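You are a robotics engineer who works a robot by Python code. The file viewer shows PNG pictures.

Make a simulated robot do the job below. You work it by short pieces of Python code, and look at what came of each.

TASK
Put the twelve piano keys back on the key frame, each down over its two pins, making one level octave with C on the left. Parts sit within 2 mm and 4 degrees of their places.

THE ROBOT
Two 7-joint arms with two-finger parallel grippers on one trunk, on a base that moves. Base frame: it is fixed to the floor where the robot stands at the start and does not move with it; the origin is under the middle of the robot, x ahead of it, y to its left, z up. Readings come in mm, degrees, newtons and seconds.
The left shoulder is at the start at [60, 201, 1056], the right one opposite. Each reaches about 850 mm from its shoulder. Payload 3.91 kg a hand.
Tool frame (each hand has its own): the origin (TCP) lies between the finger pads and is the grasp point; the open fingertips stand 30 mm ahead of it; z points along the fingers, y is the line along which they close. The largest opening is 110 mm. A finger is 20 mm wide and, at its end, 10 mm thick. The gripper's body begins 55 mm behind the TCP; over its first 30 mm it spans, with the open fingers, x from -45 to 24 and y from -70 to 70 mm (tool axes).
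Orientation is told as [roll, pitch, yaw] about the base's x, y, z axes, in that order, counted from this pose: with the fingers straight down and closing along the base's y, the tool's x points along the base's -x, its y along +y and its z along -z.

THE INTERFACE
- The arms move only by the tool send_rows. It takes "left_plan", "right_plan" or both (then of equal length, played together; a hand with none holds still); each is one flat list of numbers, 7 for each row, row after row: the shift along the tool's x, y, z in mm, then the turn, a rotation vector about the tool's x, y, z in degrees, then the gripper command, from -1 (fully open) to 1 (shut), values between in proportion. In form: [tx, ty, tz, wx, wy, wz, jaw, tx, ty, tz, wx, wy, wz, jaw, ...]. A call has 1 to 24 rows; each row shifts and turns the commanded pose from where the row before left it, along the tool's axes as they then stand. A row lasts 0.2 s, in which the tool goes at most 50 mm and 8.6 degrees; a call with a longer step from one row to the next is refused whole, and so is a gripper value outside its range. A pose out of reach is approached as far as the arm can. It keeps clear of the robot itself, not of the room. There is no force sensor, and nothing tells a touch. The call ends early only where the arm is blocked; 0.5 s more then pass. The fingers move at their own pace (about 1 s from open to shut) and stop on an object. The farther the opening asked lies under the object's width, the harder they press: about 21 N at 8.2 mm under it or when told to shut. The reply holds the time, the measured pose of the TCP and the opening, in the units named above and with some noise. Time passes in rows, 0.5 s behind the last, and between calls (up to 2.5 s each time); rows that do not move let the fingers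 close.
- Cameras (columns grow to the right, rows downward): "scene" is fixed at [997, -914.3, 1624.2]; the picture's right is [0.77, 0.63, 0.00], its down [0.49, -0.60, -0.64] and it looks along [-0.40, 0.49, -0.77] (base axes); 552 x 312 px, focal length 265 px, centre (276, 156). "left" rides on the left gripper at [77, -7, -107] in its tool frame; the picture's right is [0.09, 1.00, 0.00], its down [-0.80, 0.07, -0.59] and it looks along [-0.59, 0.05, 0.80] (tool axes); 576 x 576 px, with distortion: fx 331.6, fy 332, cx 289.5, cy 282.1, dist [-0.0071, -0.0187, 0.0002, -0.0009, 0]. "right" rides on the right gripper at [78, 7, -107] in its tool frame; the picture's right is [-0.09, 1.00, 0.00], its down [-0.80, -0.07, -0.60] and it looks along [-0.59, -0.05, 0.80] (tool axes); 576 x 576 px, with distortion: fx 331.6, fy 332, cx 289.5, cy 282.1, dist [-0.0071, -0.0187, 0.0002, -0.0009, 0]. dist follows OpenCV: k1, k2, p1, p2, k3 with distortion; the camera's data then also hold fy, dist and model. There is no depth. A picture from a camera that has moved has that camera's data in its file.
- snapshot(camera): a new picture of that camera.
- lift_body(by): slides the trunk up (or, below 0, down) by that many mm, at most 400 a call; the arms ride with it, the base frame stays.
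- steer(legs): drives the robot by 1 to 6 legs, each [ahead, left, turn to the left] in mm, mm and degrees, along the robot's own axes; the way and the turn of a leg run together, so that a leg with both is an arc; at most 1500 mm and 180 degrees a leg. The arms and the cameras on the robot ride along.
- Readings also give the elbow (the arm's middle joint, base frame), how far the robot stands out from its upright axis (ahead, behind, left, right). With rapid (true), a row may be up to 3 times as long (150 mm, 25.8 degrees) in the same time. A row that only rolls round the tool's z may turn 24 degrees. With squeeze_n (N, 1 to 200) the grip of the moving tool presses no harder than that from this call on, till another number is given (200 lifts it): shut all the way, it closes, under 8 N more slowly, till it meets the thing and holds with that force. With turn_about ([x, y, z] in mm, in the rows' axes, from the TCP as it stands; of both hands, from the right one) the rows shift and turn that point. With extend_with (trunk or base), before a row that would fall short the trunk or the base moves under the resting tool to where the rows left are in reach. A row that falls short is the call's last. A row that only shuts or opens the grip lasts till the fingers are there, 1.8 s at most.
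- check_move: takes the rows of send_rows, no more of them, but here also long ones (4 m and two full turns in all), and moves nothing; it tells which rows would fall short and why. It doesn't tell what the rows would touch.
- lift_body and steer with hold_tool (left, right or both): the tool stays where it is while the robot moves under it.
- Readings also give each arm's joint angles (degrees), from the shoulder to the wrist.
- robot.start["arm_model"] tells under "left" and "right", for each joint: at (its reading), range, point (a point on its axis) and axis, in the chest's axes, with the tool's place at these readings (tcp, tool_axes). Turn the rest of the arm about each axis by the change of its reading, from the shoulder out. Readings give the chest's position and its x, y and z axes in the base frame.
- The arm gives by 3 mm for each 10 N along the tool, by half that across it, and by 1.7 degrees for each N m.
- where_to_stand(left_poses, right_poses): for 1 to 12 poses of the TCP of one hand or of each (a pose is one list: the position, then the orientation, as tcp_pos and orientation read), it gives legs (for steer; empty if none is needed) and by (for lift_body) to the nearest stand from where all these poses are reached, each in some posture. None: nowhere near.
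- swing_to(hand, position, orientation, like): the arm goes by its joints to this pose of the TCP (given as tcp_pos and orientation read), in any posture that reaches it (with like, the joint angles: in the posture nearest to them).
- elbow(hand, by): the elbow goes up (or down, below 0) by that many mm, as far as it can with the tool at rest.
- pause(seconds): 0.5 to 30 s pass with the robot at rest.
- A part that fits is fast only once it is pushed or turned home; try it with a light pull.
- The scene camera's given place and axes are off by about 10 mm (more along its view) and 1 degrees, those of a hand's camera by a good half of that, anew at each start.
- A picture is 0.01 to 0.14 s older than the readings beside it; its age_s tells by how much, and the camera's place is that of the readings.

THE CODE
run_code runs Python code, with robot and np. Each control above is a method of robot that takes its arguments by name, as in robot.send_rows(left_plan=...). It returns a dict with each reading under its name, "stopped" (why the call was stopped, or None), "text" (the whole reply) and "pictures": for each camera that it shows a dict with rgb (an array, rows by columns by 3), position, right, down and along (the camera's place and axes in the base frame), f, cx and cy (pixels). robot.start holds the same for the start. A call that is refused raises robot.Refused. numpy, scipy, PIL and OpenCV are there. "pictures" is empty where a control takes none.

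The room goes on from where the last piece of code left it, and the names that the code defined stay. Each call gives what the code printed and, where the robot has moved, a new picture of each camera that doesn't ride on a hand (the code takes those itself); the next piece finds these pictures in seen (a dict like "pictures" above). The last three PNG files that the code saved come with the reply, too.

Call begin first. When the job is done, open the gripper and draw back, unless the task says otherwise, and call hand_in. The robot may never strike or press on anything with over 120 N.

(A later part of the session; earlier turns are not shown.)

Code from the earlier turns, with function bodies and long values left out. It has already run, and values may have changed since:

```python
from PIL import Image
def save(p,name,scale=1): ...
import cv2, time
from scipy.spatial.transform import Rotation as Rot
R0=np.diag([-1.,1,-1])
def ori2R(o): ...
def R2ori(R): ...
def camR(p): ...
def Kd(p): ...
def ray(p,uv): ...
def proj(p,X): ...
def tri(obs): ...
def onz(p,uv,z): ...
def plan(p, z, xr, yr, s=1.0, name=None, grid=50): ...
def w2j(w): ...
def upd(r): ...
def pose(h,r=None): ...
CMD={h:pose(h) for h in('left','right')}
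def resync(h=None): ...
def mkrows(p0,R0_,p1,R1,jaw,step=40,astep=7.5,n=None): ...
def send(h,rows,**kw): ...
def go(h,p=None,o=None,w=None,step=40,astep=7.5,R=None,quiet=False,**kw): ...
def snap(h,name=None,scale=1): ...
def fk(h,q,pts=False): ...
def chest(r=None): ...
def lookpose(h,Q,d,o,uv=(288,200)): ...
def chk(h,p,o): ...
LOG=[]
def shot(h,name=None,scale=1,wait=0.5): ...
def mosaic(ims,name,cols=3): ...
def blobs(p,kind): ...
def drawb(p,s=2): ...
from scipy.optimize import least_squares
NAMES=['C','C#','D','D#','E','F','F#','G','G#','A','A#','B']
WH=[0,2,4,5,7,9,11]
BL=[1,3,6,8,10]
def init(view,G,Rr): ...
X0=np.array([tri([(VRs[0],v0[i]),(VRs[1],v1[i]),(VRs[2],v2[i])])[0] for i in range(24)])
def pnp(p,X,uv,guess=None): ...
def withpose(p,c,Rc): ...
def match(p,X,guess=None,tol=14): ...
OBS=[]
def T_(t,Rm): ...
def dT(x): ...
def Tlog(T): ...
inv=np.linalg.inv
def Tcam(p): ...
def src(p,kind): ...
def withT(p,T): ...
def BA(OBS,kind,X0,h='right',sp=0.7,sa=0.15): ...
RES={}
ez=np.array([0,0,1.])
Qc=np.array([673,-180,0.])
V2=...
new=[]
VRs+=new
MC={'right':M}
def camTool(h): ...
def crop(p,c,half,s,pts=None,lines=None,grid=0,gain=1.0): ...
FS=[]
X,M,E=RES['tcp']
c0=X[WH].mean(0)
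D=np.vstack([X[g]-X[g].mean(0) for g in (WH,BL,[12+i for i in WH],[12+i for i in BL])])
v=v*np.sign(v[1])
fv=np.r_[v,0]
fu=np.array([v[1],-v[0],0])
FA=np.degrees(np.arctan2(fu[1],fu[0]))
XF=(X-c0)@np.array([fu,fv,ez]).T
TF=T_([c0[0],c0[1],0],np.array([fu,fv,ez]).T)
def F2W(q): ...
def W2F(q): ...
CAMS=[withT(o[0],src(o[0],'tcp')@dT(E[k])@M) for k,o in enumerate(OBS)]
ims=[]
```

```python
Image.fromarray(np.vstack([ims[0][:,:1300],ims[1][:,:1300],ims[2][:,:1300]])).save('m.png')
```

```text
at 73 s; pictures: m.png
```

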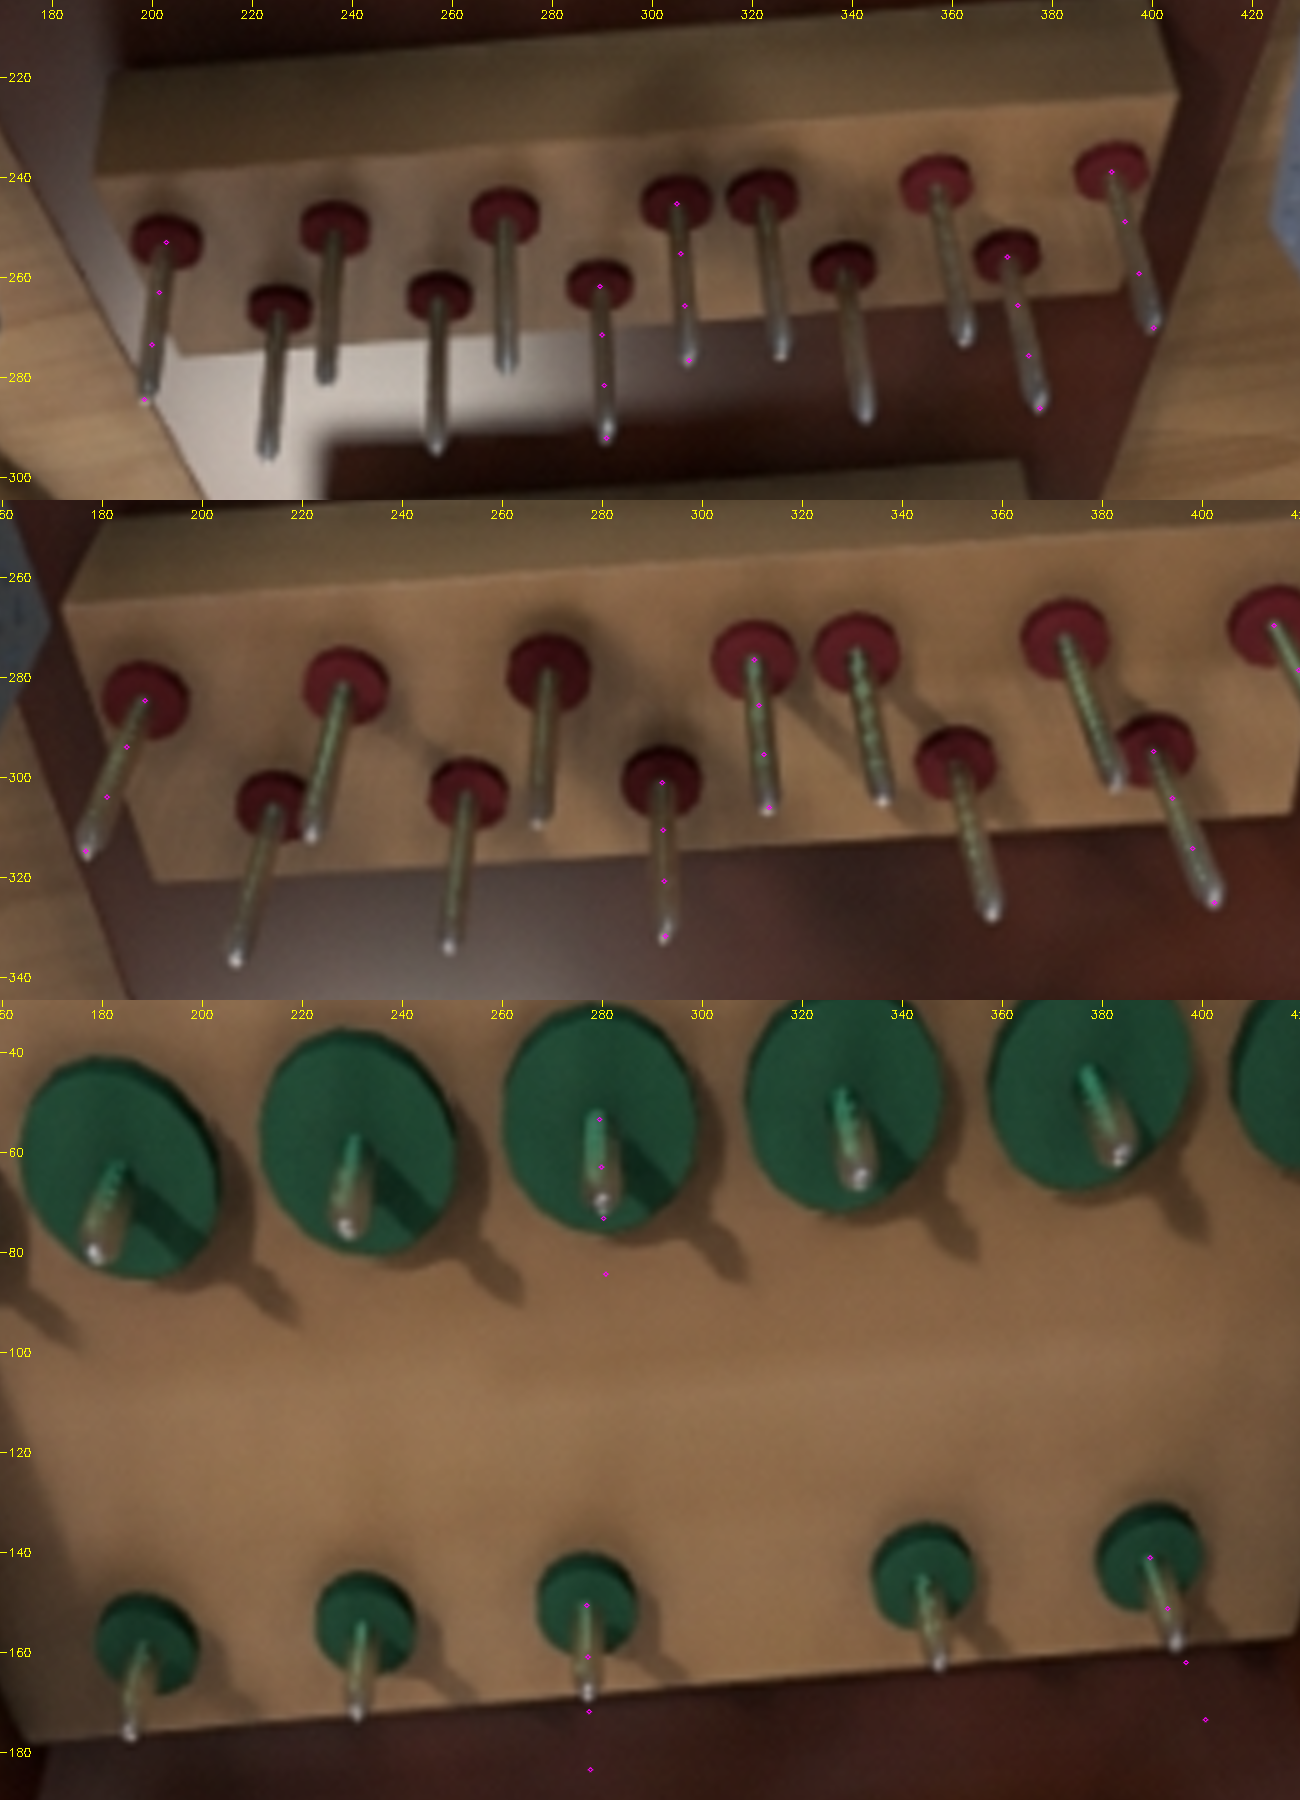

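```python
PM=np.zeros((24,3))
for i in range(12):
    vb=(5.5-i)*13.708
    PM[12+i]=[133 if i in WH else 153,vb,10.2]
    PM[i]=[0,(3-WH.index(i))*23.5,0] if i in WH else [53,vb,0]
def BA2(OBS,h,TF0,M0,fixF=False,sp=0.5,sa=0.08):
    n=len(OBS);Ts=[src(o[0],'tcp') for o in OBS]
    def TFx(x): return TF0@T_(x[:3],Rot.from_euler('z',x[3],degrees=True).as_matrix())
    def f(x):
        T=TFx(x);X=PM@T[:3,:3].T+T[:3,3];M=M0@dT(x[4:10]);out=[]
        for k,(p,q,idx,uv) in enumerate(OBS):
            e=x[10+6*k:16+6*k]
            out.append((proj(withT(p,Ts[k]@dT(e)@M),X[idx])-uv).ravel()/0.2)
            out.append(e/np.array([sp]*3+[sa]*3))
        out.append(x[:4]*(1 if fixF else 0.001))
        return np.concatenate(out)
    s=least_squares(f,np.zeros(10+6*n),loss='soft_l1',f_scale=2,x_scale='jac')
    return TFx(s.x),M0@dT(s.x[4:10]),s.x[10:].reshape(n,6),s
TF0=TF.copy();TF0[2,3]=813.55
T1,M,E,s=BA2(OBS,'right',TF0,MC['right']);print(s.x[:10],s.cost,E.std(0));print(M)
MC['right']=M;ZF=T1[2,3];TF=T1.copy();TF[2,3]=0;XW=F2W(PM+[0,0,ZF]);PF=PM+[0,0,ZF];fu,fv=TF[:3,0],TF[:3,1];FA=np.degrees(np.arctan2(fu[1],fu[0]))
CAMS=[withT(o[0],src(o[0],'tcp')@dT(E[k])@M) for k,o in enumerate(OBS)]
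def cam(p): return withT(p,src(p,'tcp')@MC[p['h']])
TA=np.radians(-17.4);tn=np.array([np.cos(TA),np.sin(TA),0]);tt=np.array([-np.sin(TA),np.cos(TA),0])
def NT(n,t,z): return n*tn+t*tt+z*ez
TV=[]
for n_,t_,z,o in [(700,-340,1020,[0,0,-17]),(850,-340,1020,[0,0,-17]),(800,-340,980,[0,0,-107]),(660,-340,980,[0,0,-107]),(660,-270,920,[0,0,-107])]:
    go('right',NT(n_,t_,z),o);TV.append(shot('right'))
mosaic([p['rgb'][:400] for p in TV],'m.png')
```

```text
[-0.32  0.01 -0.43  0.02 -0.1  -0.08 -0.91 -0.04  0.02  0.01] 132.09258322452868 [0.58 0.33 0.47 0.03 0.07 0.04]
[[ -0.09  -0.8   -0.6   68.96]
 [  1.    -0.08  -0.04   3.67]
 [ -0.01  -0.6    0.8  -93.75]
 [  0.     0.     0.     1.  ]]
right at [ 564.7 -536.2 1020.8] [0.0, 0.1, -16.9] err [-1.59 -2.43  0.8 ] [0.03 0.1  0.1 ] w 110.1 t 76.7
right at [ 710.8 -581.9 1019.7] [0.0, 0.2, -16.9] err [ 1.37 -3.27 -0.3 ] [0.06 0.19 0.1 ] w 110.1 t 78.6
right at [ 661.1 -565.   980.9] [-0.4, -0.2, -107.2] err [-0.62 -1.33  0.9 ] [-0.07  0.44 -0.2 ] w 110.1 t 82.0
right at [ 526.5 -524.8  983.2] [-0.1, -0.3, -107.1] err [-1.62 -2.99  3.2 ] [-0.26  0.18 -0.1 ] w 110.1 t 83.8
right at [ 549.5 -458.2  922.7] [-0.2, -0.3, -107.1] err [ 0.44 -3.19  2.7 ] [-0.23  0.28 -0.1 ] w 110.1 t 85.5
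at 86 s; pictures: scene, m.png
```

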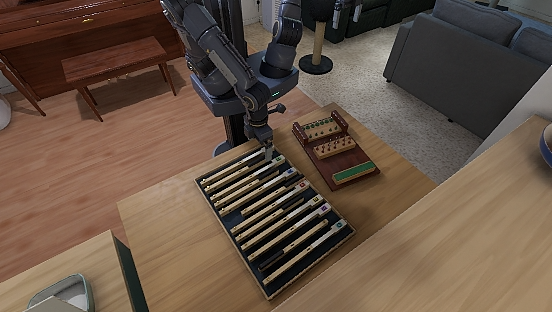

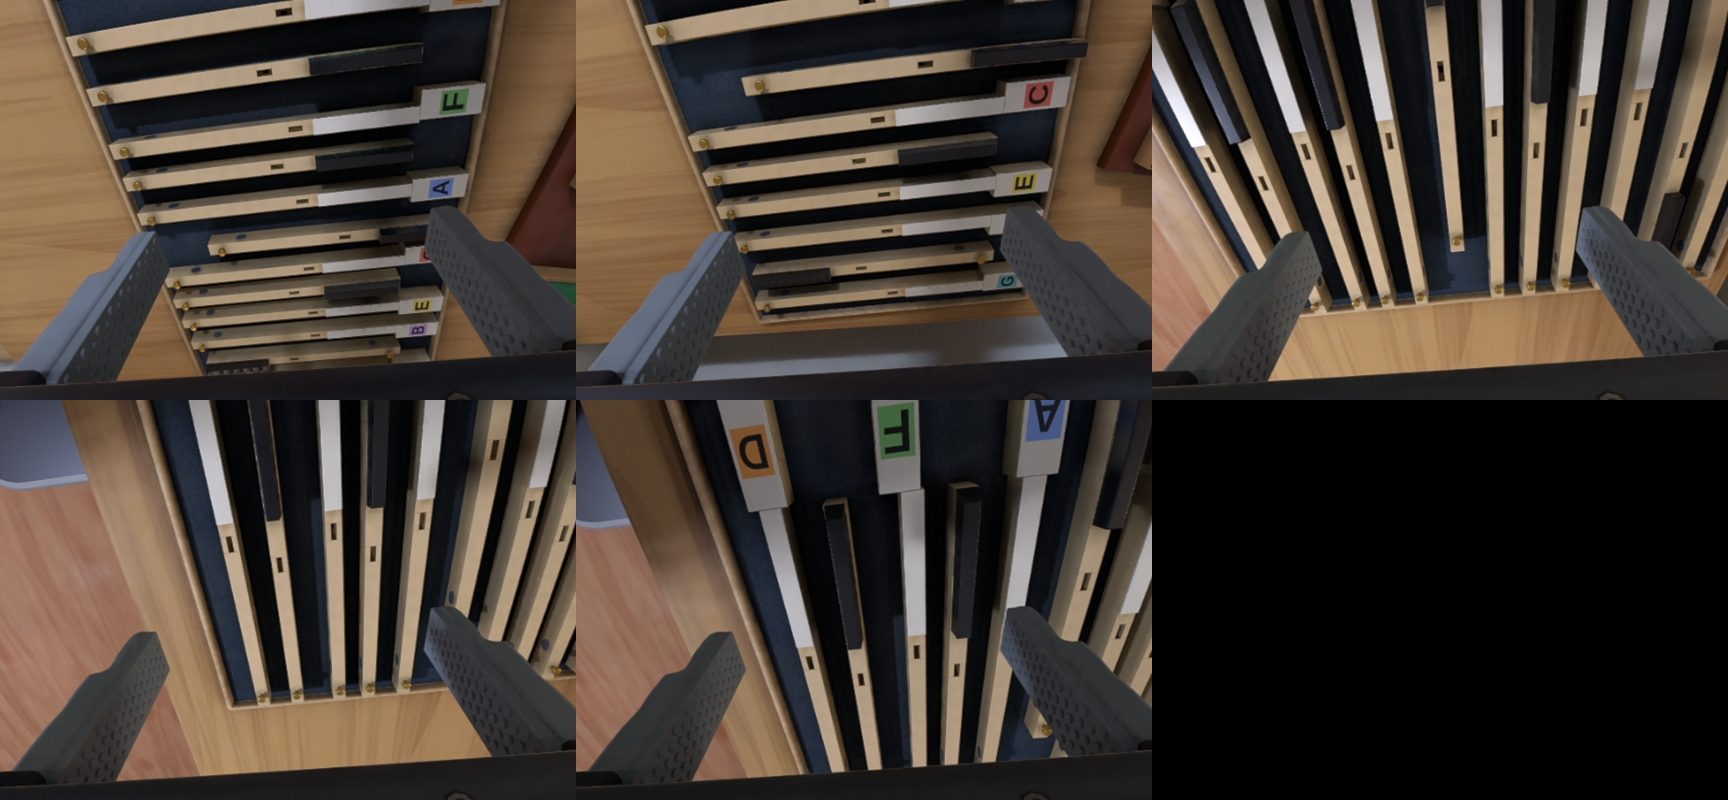

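```python
a=crop(TV[1],(330,110),(210,110),4,grid=20,gain=1.3);b=crop(TV[4],(300,170),(210,170),4,grid=20,gain=1.3)
Image.fromarray(a).save('a.png');Image.fromarray(b).save('b.png')
Image.fromarray(crop(TV[0],(280,110),(230,110),3.8,grid=20,gain=1.3)).save('c.png')
```

```text
at 86 s; pictures: a.png, b.png, c.png
```

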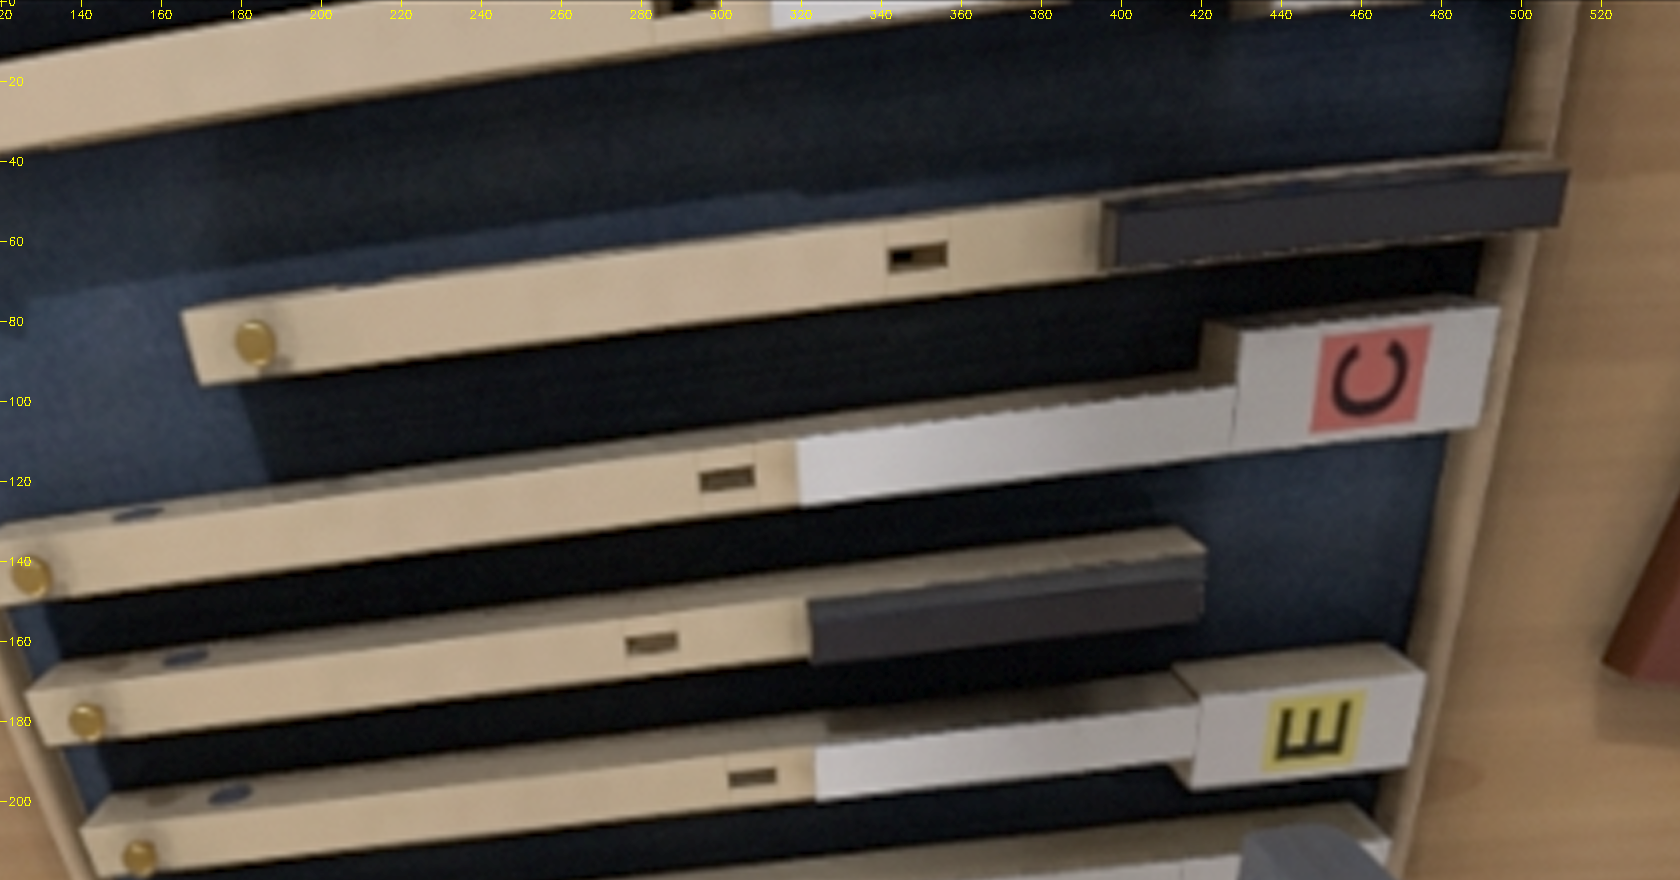

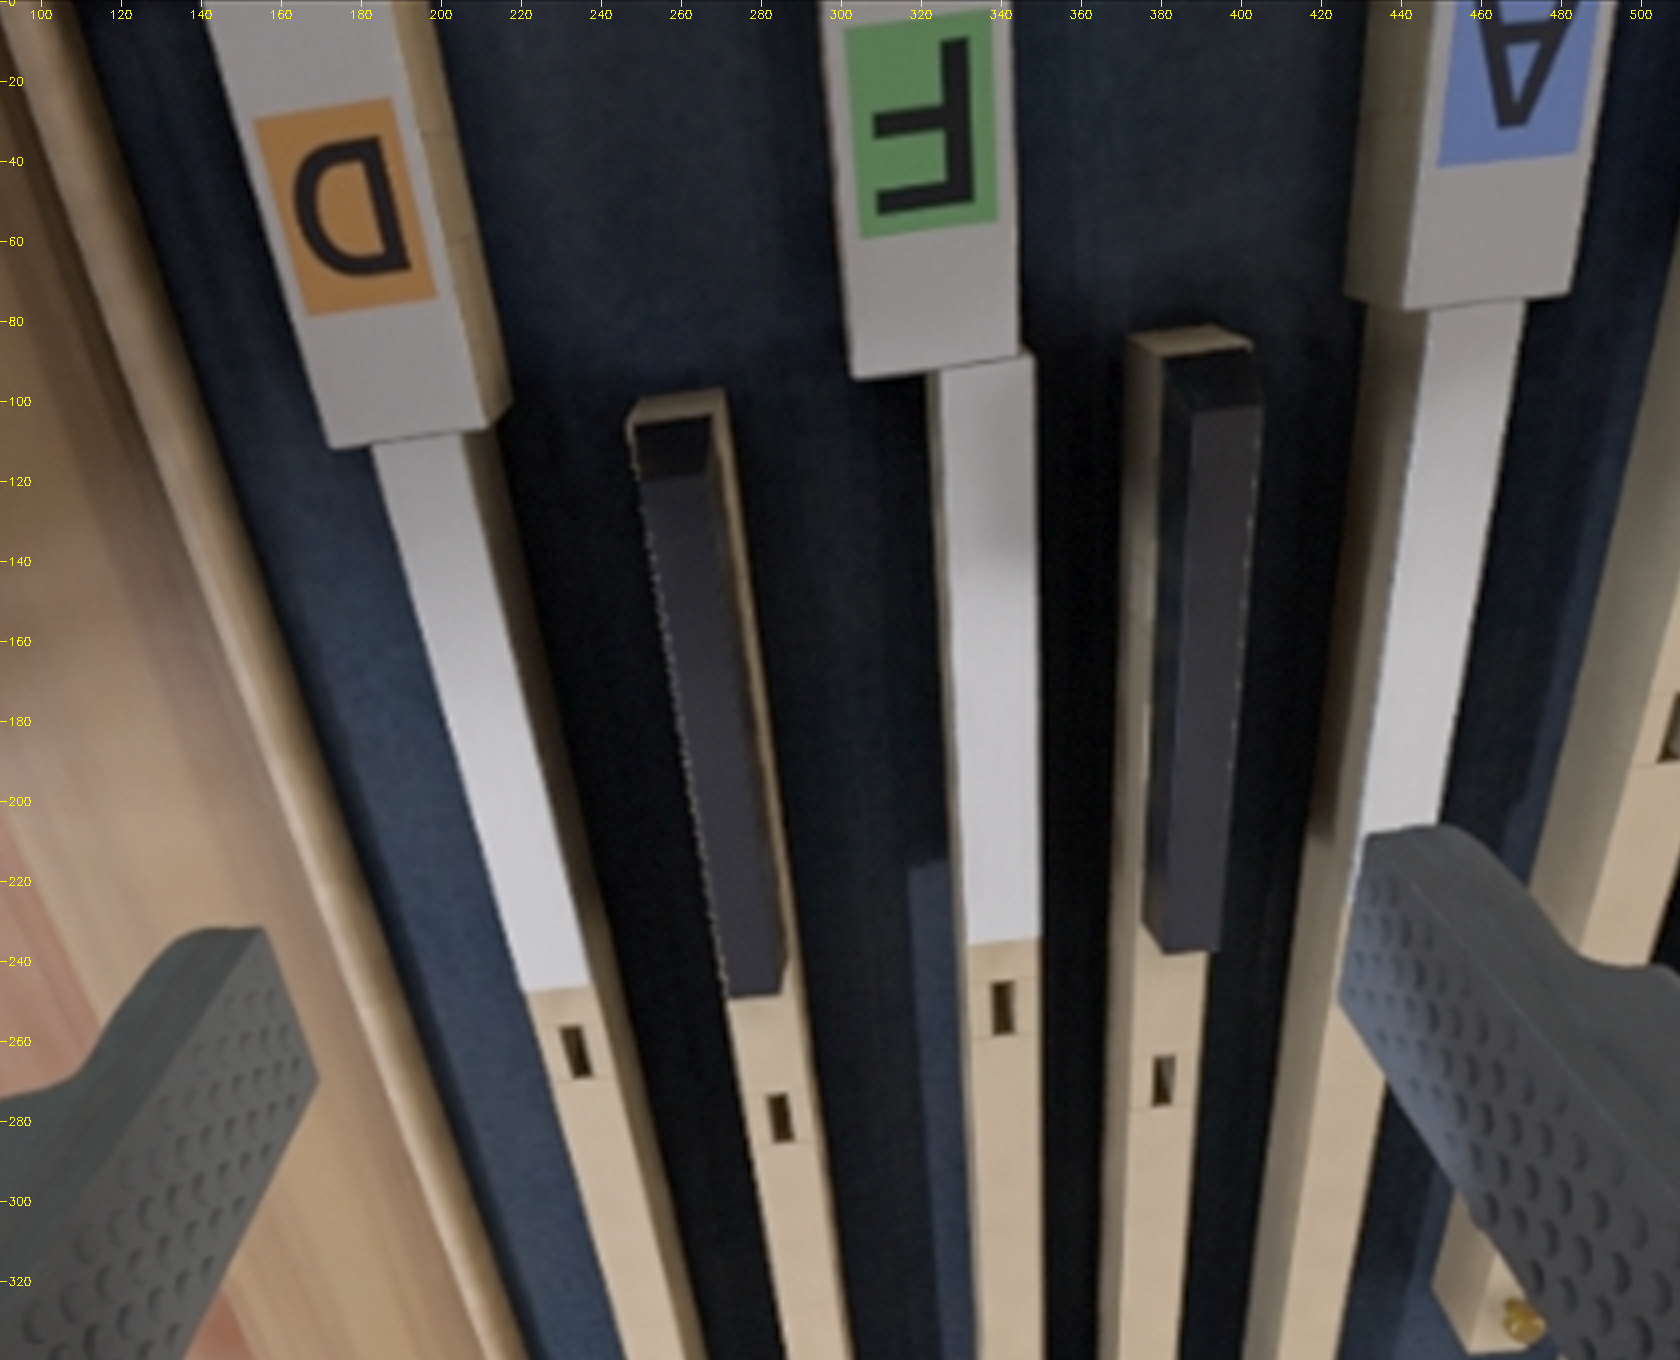

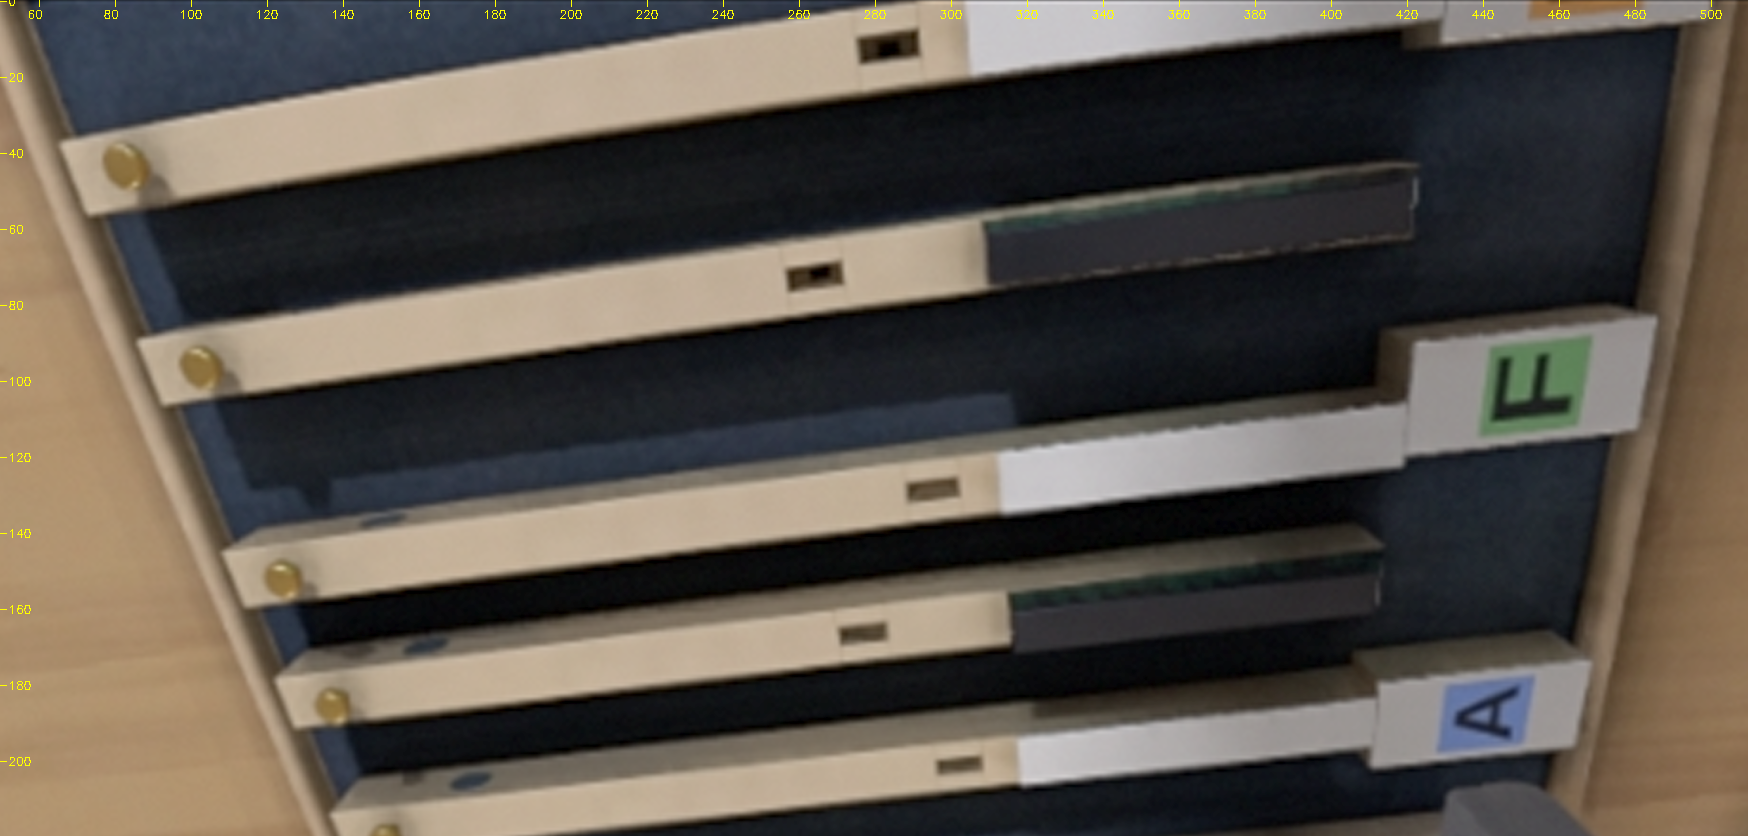

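```python
def uc(q,x0,y0,s): return (np.array(q,float)+.5)/s+[x0-.5,y0-.5]
def W2N(q): q=np.array(q);return np.stack([q@tn,q@tt,q[...,2]],-1)
A0=lambda q:(cam(TV[0]),uc(q,50,0,3.8));A4=lambda q:(cam(TV[4]),uc(q,90,0,4));A1=lambda q:(cam(TV[1]),uc(q,120,0,4))
for nm,o in {'b2slot':[A0((815,275)),A4((780,1118))],'Fslot':[A0((932,489)),A4((1002,1008))],'Dslot':[A0((888,47)),A4((576,1051))],'b4slot':[A0((863,633)),A4((1163,1081))],
 'Fwhite end near':[A0((999,455)),A4((968,945))],'Fwhite end far':[A0((1002,515)),A4((1041,937))],
 'Fhead rear near':[A0((1414,343)),A4((852,381))],'Fhead rear near bottom':[A0((1379,329)),A4((858,372))],
 'b2 top rear far':[A0((989,286)),A4((781,994))],'b2 top rear near':[A0((988,240)),A4((728,998))],'b2 top front far':[A0((1412,237)),A4((706,475))],
 'b4 top rear far':[A0((1014,654)),A4((1218,950))],'b4 top rear near':[A0((1013,614)),A4((1164,954))],'b4 top front far':[A0((1376,608)),A4((1262,405))],'b4 top front near':[A0((1378,570)),A4((1193,412))],
 'A head rear near top':[A0((1378,683)),A4((1404,311))],'A head rear near bot':[A0((1352,654)),A4((1346,296))],'A head rear far':[A0((1371,769)),A4((1570,292))],
 'b4 front near bot':[A0((1356,524)),A4((1128,334))],'b4 front near top':[A0((1383,545)),A4((1161,355))],
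 }.items():
    Xx,e=tri(o);print(nm,W2N(Xx),e)
z=812
for nm,q in {'F tail':[A0((222,551)),A0((244,606))],'F front':[A0((1655,316)),A0((1638,430))],'b2 tail':[A0((138,339)),A0((164,405))],'Fslot':[A0((906,483)),A0((908,502)),A0((958,475)),A0((960,495))],'Fcap':[A0((283,580))]}.items():
    print(nm,[W2N(onz(a,b,z)) for a,b in q])
```

```text
b2slot [ 650.41 -357.74  806.64] [array([ 0. , -0.4]), array([0.4, 0.1])]
Fslot [ 693.88 -336.54  806.11] [array([ 0. , -0.4]), array([0.4, 0.1])]
Dslot [ 613.66 -339.04  806.09] [array([ 0.2, -1. ]), array([0.8, 0.1])]
b4slot [ 724.84 -355.51  806.64] [array([-0. , -0.2]), array([0.2, 0. ])]
Fwhite end near [ 687.46 -321.22  808.71] [array([ 0. , -0.5]), array([0.5, 0.1])]
Fwhite end far [ 700.34 -321.04  808.13] [array([ 0. , -0.3]), array([0.4, 0. ])]
Fhead rear near [ 672.37 -231.47  807.71] [array([ 0.2, -0.6]), array([0.8, 0.1])]
Fhead rear near bottom [ 672.92 -232.85  787.18] [array([-0.2,  0.9]), array([-1.1, -0.2])]
b2 top rear far [ 654.11 -322.46  818.56] [array([ 0.1, -0.7]), array([0.7, 0.1])]
b2 top rear near [ 645.58 -322.16  819.32] [array([ 0.3, -1.8]), array([1.6, 0.2])]
b2 top front far [ 651.7  -239.2   821.25] [array([ 0.3, -0.7]), array([0.9, 0.2])]
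b4 top rear far [ 728.7  -320.1   818.88] [array([-0. , -0.3]), array([0.4, 0. ])]
b4 top rear near [ 719.5  -320.03  818.96] [array([-0. , -0.3]), array([0.4, 0. ])]
b4 top front far [ 725.06 -236.79  820.31] [array([-0. ,  0.4]), array([-0.7,  0. ])]
b4 top front near [ 716.56 -237.13  819.26] [array([-0. ,  0.1]), array([-0.1, -0. ])]
A head rear near top [ 747.92 -228.91  806.25] [array([0. , 0.1]), array([-0.1,  0. ])]
A head rear near bot [ 747.68 -228.98  784.27] [array([ 0. , -0.2]), array([ 0.3, -0. ])]
A head rear far [ 770.23 -227.97  807.15] [array([-0. , -0.1]), array([ 0.1, -0. ])]
b4 front near bot [ 715.22 -231.68  783.47] [array([ 0. , -0.2]), array([0.2, 0. ])]
b4 front near top [ 715.01 -231.92  805.47] [array([-0. ,  0.1]), array([-0.2, -0. ])]
F tail [array([ 692.1, -499. ,  812. ]), array([ 704.54, -498.73,  812.  ])]
F front [array([ 670.4 , -182.48,  812.  ]), array([ 692.67, -180.8 ,  812.  ])]
b2 tail [array([ 648.89, -500.05,  812.  ]), array([ 661.63, -499.72,  812.  ])]
Fslot [array([ 691.27, -342.3 ,  812.  ]), array([ 695.24, -342.19,  812.  ]), array([ 690.57, -330.69,  812.  ]), array([ 694.73, -330.49,  812.  ])]
Fcap [array([ 699.65, -487.46,  812.  ])]
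at 86 s; pictures: none, as the robot has not moved
```

```python
from scipy.ndimage import map_coordinates, gaussian_filter, gaussian_filter1d
def gray(p):
    if 'g' not in p: p['g']=p['rgb'].astype(float)@[0.4,0.45,0.15]
    return p['g']
HW=6.35
def kedges(white,tail=True):
    # (A,B,outward normal hint, sign: +1 bright inside, spacing, weight)
    x0=-12 if white else -32;x1=165 if white else 145
    E=[([x0,HW,0],[x1-16,HW,0],[0,1,0],1,4,1),([x0,-HW,0],[x1-16,-HW,0],[0,-1,0],1,4,1),
       ([-4.5,2.1,0],[4.5,2.1,0],[0,1,0],-1,1.5,1),([-4.5,-2.1,0],[4.5,-2.1,0],[0,-1,0],-1,1.5,1),
       ([6,-1,0],[6,1,0],[1,0,0],-1,.5,1),([-6,-1,0],[-6,1,0],[-1,0,0],-1,.5,1)]
    if white: E+=[([-100,HW,1.5],[-18,HW,1.5],[0,1,0],1,4,1),([-100,-HW,1.5],[-18,-HW,1.5],[0,-1,0],1,4,1)]
    return E
def ap(T,P): return np.array(P,float)@T[:3,:3].T+T[:3,3]
def fingermask(p):
    w=p['r'][p['h']+'_gripper_width'];ct=withT(p,MC[p['h']]);m=np.zeros((576,576),np.uint8)
    for sg in(-1,1):
        for z0,z1,th in((0,30,10.5),(-40,2,19)):
            P=np.array([[x,sg*(w/2+y),z] for x in(-10.5,10.5) for y in(-.8,th) for z in(z0,z1)])
            cv2.fillConvexPoly(m,cv2.convexHull(np.round(proj(ct,P)).astype(np.int32)),1)
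    b=(383,350) if p['h']=='right' else (318,350)
    cv2.fillPoly(m,[np.array([[0,b[0]-4],[576,b[1]-4],[576,576],[0,576]])],1)
    return m
def findedges(c,T,E,rng,mask,thr=4):
    g=gray(c);out=[];ss=np.arange(-rng-1.5,rng+1.51,0.25)
    for k,(A,B,Nn,sg,sp,wt) in enumerate(E):
        A=np.array(A,float);B=np.array(B,float);n=max(2,int(np.linalg.norm(B-A)/sp)+1)
        P=A+np.linspace(0,1,n)[:,None]*(B-A);d=(B-A)/np.linalg.norm(B-A)
        W=ap(T,P);ok=((W-c['position'])@c['along'])>20
        u=proj(c,W);t=proj(c,ap(T,P+d*.1))-u;t/=np.linalg.norm(t,axis=1)[:,None];nn=np.c_[-t[:,1],t[:,0]]
        o=proj(c,ap(T,P+np.array(Nn)*.1))-u;nn*=np.sign((o*nn).sum(1))[:,None]
        for i in range(n):
            if not ok[i] or u[i].min()<3 or u[i].max()>572 or mask[int(u[i,1]),int(u[i,0])]: continue
            pr_=np.mean([map_coordinates(g,(u[i]+ss[:,None]*nn[i]+a*t[i])[:,::-1].T,order=1,mode='nearest') for a in(-.7,0,.7)],0)
            gr=-gaussian_filter1d(pr_,2.5,order=1)*4
            gr=gr*sg if sg else np.abs(gr)
            sc=gr*np.exp(-(ss/(rng*1.5))**2);j=np.argmax(sc[6:-6])+6
            while 1<j<len(ss)-2 and max(gr[j-1],gr[j+1])>gr[j]: j+=1 if gr[j+1]>gr[j-1] else -1
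            if gr[j]<thr or j<3 or j>len(ss)-4: continue
            den=gr[j-1]-2*gr[j]+gr[j+1];s_=ss[j]+(0.25*0.5*(gr[j-1]-gr[j+1])/den if den<0 else 0)
            out.append((P[i],u[i]+s_*nn[i],nn[i],wt,k))
    return out
def fitT(cs,T0,E,sig,rngs=(6,3,1.5),Tprior=None,verbose=True):
    # sig: prior sigma on 6 dof (in key axes) about Tprior
    cs=cs if isinstance(cs,list) else [cs];T=T0;Tp=T0 if Tprior is None else Tprior;sig=np.array(sig,float)
    masks=[fingermask(c) for c in cs]
    for rng in rngs:
        D=[]
        for c,m in zip(cs,masks):
            o=findedges(c,T,E,rng,m)
            if o: D.append((c,)+tuple(np.array([x[j] for x in o]) for j in range(5)))
        def f(x,split=False):
            Tx=Tp@dT(x*sig);r=[((proj(c,ap(Tx,P))-U)*Nn).sum(1)*wt/0.3 for c,P,U,Nn,wt,k in D]
            return r if split else np.concatenate(r+[x])
        s=least_squares(f,Tlog(inv(Tp)@T)/sig,loss='cauchy',f_scale=max(1.5,rng));T=Tp@dT(s.x*sig)
    if verbose:
        for (c,P,U,Nn,wt,k),r in zip(D,f(s.x,True)):
            print('  edges',' '.join('%d:%d/%.2f'%(j,(k==j).sum(),np.median(-r[k==j])*.3) for j in np.unique(k)),'mad %.2f'%(np.median(np.abs(r))*.3))
    return T
def wire(c,T,E): return [proj(c,ap(T,np.linspace(e[0],e[1],12))) for e in E]
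def keyT(n,t,yaw=-107.4,z=806): return T_(NT(n,t,z),Rot.from_euler('z',yaw,degrees=True).as_matrix())
def showK(T): return np.r_[W2N(T[:3,3]),Rot.from_matrix(T[:3,:3]).as_euler('xyz',degrees=True)]
TRAYSIG=[5,5,.01,.01,.01,3]
KT={}
for nm,n_,t_,wh in (('D',613.6,-339,1),('b2',650.4,-357.7,0),('F',693.9,-336.5,1),('b4',724.8,-355.5,0)):
    for k in (0,3,4):
        T=fitT(cam(TV[k]),keyT(n_,t_),kedges(wh),TRAYSIG);print(nm,k,showK(T))
    KT[nm]=T
c=cam(TV[4]);Image.fromarray(crop(c,(300,200),(210,170),4,lines=sum([wire(c,KT[k],kedges(k[0]!='b')) for k in KT],[]))).save('a.png')
```

```text
edges 0:17/1.92 1:6/-2.20 2:7/0.93 3:7/-0.95 4:5/0.15 5:5/-0.39 6:21/-1.75 mad 1.27
D 0 [ 613.6 -339.   806.     0.     0.  -107.4]
  edges 0:40/1.42 1:40/-1.32 2:7/-0.86 3:7/0.80 4:5/0.22 5:5/-0.28 6:17/-1.74 7:8/2.16 mad 1.25
D 3 [ 613.6 -339.   806.     0.     0.  -107.4]
  edges 0:33/1.26 1:33/-0.93 2:7/-0.83 3:7/0.82 4:5/0.15 5:5/-0.22 6:17/-2.07 7:8/2.17 mad 1.28
D 4 [ 613.6 -339.   806.     0.     0.  -107.4]
  edges 0:24/1.54 1:34/-1.75 2:7/0.77 3:7/-0.89 4:5/0.21 5:5/-0.49 mad 0.99
b2 0 [ 650.4 -357.7  806.     0.     0.  -107.4]
  edges 0:40/1.55 1:41/-0.91 2:7/-0.59 3:7/0.56 4:5/0.60 5:5/-0.80 mad 0.98
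b2 3 [ 650.4 -357.7  806.     0.     0.  -107.4]
  edges 0:34/1.55 1:34/-0.45 2:7/-0.43 3:7/0.34 4:5/0.49 5:5/-0.52 mad 0.81
b2 4 [ 650.4 -357.7  806.     0.     0.  -107.4]
  edges 0:41/0.21 1:41/0.16 2:7/-0.08 3:7/0.14 4:5/0.00 5:5/-0.01 6:21/0.22 7:21/0.20 mad 0.18
F 0 [ 694.4  -336.46  806.      0.     -0.   -105.53]
  edges 0:41/0.22 1:41/1.24 2:7/-0.16 3:7/0.01 4:5/-0.05 5:5/-0.01 6:15/0.23 7:15/0.19 mad 0.24
F 3 [ 693.62 -336.66  806.      0.     -0.   -105.6 ]
  edges 0:34/0.25 1:34/0.96 2:7/-0.27 3:7/0.09 4:5/-0.11 5:5/-0.12 6:21/0.37 7:21/0.27 mad 0.27
F 4 [ 693.8  -336.57  806.      0.      0.   -105.59]
  edges 0:41/0.21 1:41/0.19 2:7/0.00 3:7/0.10 4:5/-0.18 5:5/-0.17 mad 0.19
b4 0 [ 725.3  -355.59  806.      0.     -0.   -105.52]
  edges 0:41/0.23 1:41/0.18 2:7/0.01 3:7/0.06 4:5/0.00 5:5/0.01 mad 0.17
b4 3 [ 724.69 -355.87  806.      0.     -0.   -105.57]
  edges 0:34/0.24 1:34/0.20 2:7/-0.02 3:7/-0.02 4:5/-0.09 5:5/-0.04 mad 0.19
b4 4 [ 724.9  -355.87  806.      0.     -0.   -105.57]
at 86 s; pictures: a.png
```

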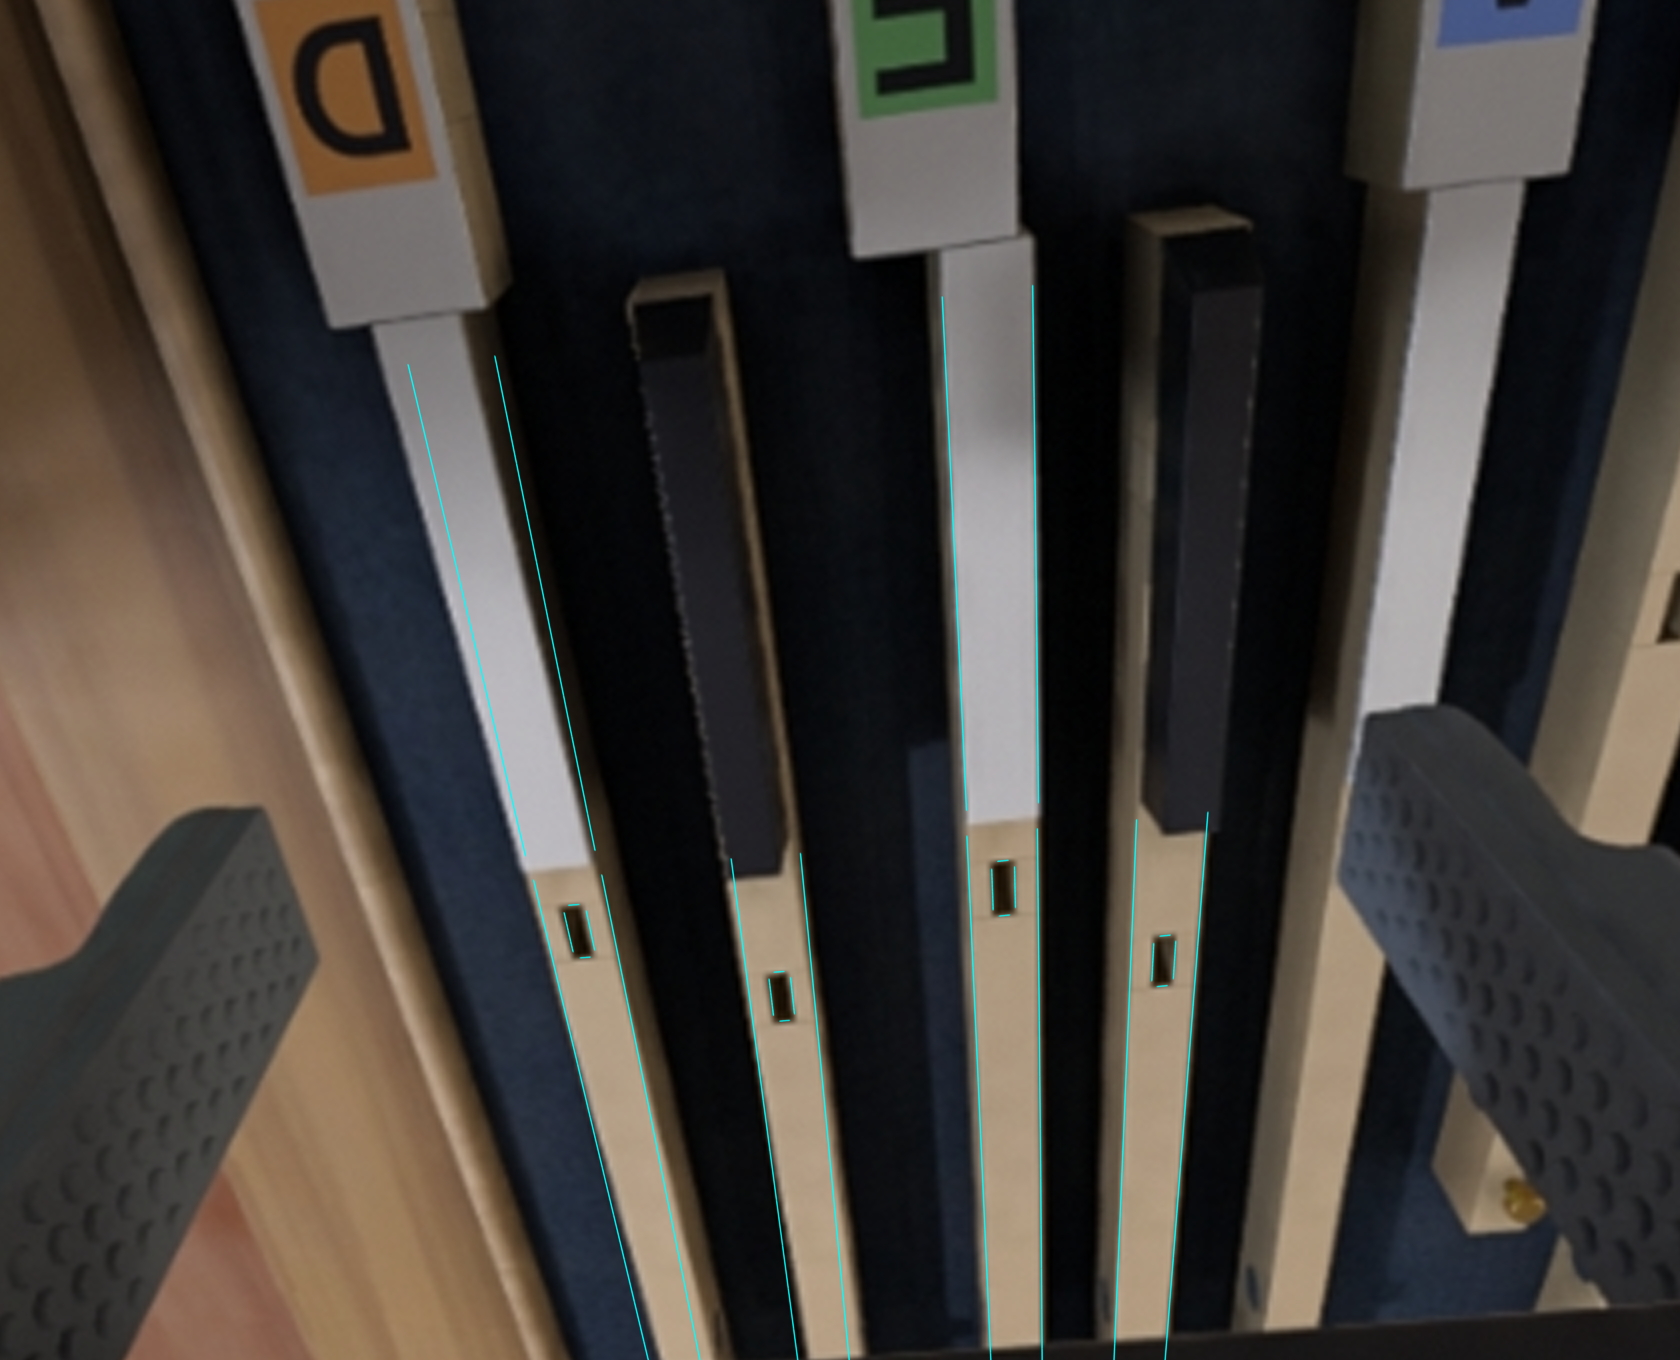

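```python
_ls=least_squares
def least_squares(f,x0,**kw):
    x0=np.array(x0,float);s=_ls(lambda d:f(x0+d),np.zeros(len(x0)),**kw);s.x=s.x+x0;return s
for nm,n_,t_,wh in (('D',613.6,-339,1),('b2',650.4,-357.7,0)):
    for k in (0,3,4):
        T=fitT(cam(TV[k]),keyT(n_,t_,-105.6),kedges(wh),TRAYSIG);print(nm,k,showK(T))
    KT[nm]=T
GD=np.eye(4);GD[:3,:3]=R0   # tool axes in key axes
def graspT(Tk,x,ztip): return Tk@T_([x,0,ztip+30],R0)
def goT(h,T,**kw): return go(h,T[:3,3],R=T[:3,:3],**kw)
goT('right',graspT(KT['D'],42,40),w=21)
p=shot('right',wait=1);c=cam(p)
T=fitT(c,KT['D'],kedges(1),TRAYSIG);print(showK(T))
Image.fromarray(crop(c,(290,180),(150,180),4,lines=wire(c,T,kedges(1)),gain=1.2)).save('a.png')
```

```text
edges 0:41/0.36 1:35/0.27 2:7/-0.20 3:7/0.21 4:5/-0.16 5:5/-0.17 6:21/0.02 mad 0.24
D 0 [ 614.26 -339.16  806.     -0.     -0.   -105.51]
  edges 0:41/0.14 1:41/0.17 2:7/0.07 3:7/-0.09 4:5/-0.09 5:5/-0.08 6:17/0.14 7:17/0.20 mad 0.14
D 3 [ 612.9  -339.23  806.     -0.     -0.   -105.62]
  edges 0:33/0.15 1:33/0.18 2:7/0.06 3:7/-0.03 4:5/-0.02 5:5/-0.02 6:21/0.13 7:21/0.20 mad 0.14
D 4 [ 612.96 -339.16  806.     -0.      0.   -105.63]
  edges 0:41/0.34 1:41/0.69 2:7/-0.03 3:7/-0.02 4:5/-0.14 5:5/-0.12 mad 0.36
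b2 0 [ 650.92 -357.98  806.      0.     -0.   -105.53]
  edges 0:41/0.57 1:41/0.40 2:7/-0.03 3:7/-0.02 4:5/-0.09 5:5/-0.09 mad 0.42
b2 3 [ 649.94 -358.27  806.     -0.     -0.   -105.55]
  edges 0:34/0.70 1:33/0.48 2:7/0.00 3:7/-0.12 4:5/-0.02 5:5/-0.04 mad 0.40
b2 4 [ 650.04 -358.21  806.     -0.     -0.   -105.47]
right at [ 472.1 -547.4  877.7] [-0.2, 0.0, -105.5] err [-0.07 -0.01  1.7 ] [0.05 0.19 0.13] w 21.3 t 87.3
  edges 0:41/0.27 1:41/0.28 2:7/0.12 3:7/0.08 4:5/-0.02 5:5/-0.06 6:5/0.30 7:6/0.30 mad 0.26
[ 613.69 -338.76  806.     -0.     -0.   -105.57]
at 88 s; pictures: scene, a.png
```

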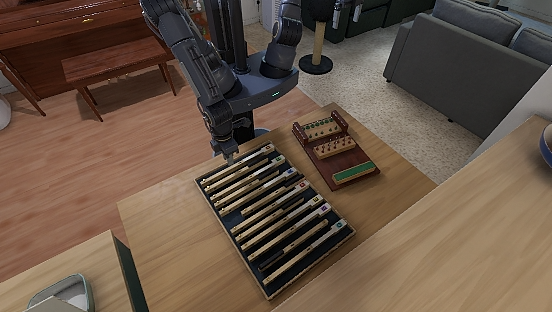

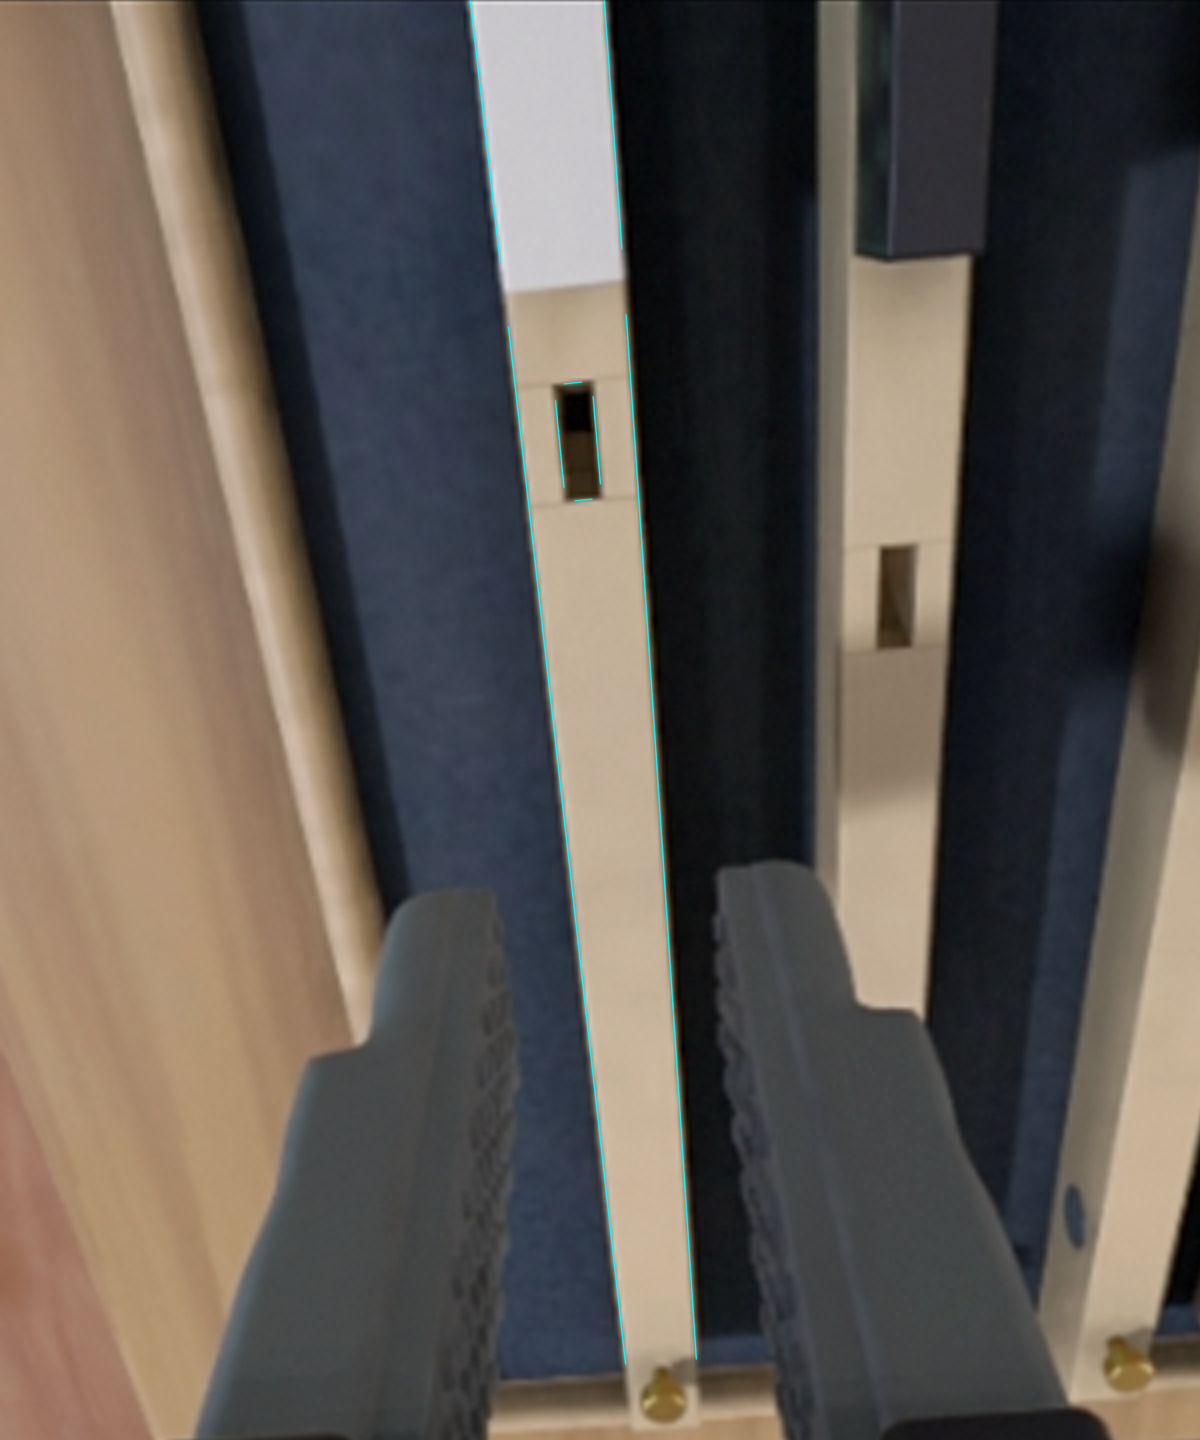

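```python
KT['D']=T
def Tcmd(h): return T_(*CMD[h])
def Tmeas(h): return T_(*pose(h))
def moveby(h,Tnow,Tgoal,**kw):
    # shift the commanded pose by what takes Tnow to Tgoal (about the tool)
    Tc=Tcmd(h);Rn=Tgoal[:3,:3]@Tnow[:3,:3].T@Tc[:3,:3]
    return go(h,Tc[:3,3]+Tgoal[:3,3]-Tnow[:3,3],R=Rn,**kw)
moveby('right',Tmeas('right'),graspT(KT['D'],42,-16),step=15)
p=shot('right');c=cam(p)
T=fitT(c,KT['D'],kedges(1),[5,5,2,.01,.01,3]);print(showK(T)); print('key in tool',Tlog(inv(src(p,'tcp'))@T@GD))
Image.fromarray(crop(c,(290,190),(150,190),3,lines=wire(c,T,kedges(1)),gain=1.2)).save('a.png')
```

```text
right at [ 471.8 -548.2  819.4] [0.3, 0.1, -105.6] err [-0.9  -0.78  1.3 ] [-0.03 -0.1   0.01] w 21.3 t 89.4
  edges 0:29/0.04 1:28/0.06 2:7/0.08 3:7/0.46 4:5/-0.22 5:5/-0.20 6:4/0.03 7:4/-0.02 mad 0.11
[ 613.75 -338.85  807.97   -0.     -0.   -105.54]
key in tool [42.85  1.06 11.91  0.3  -0.1   0.04]
at 90 s; pictures: scene, a.png
```

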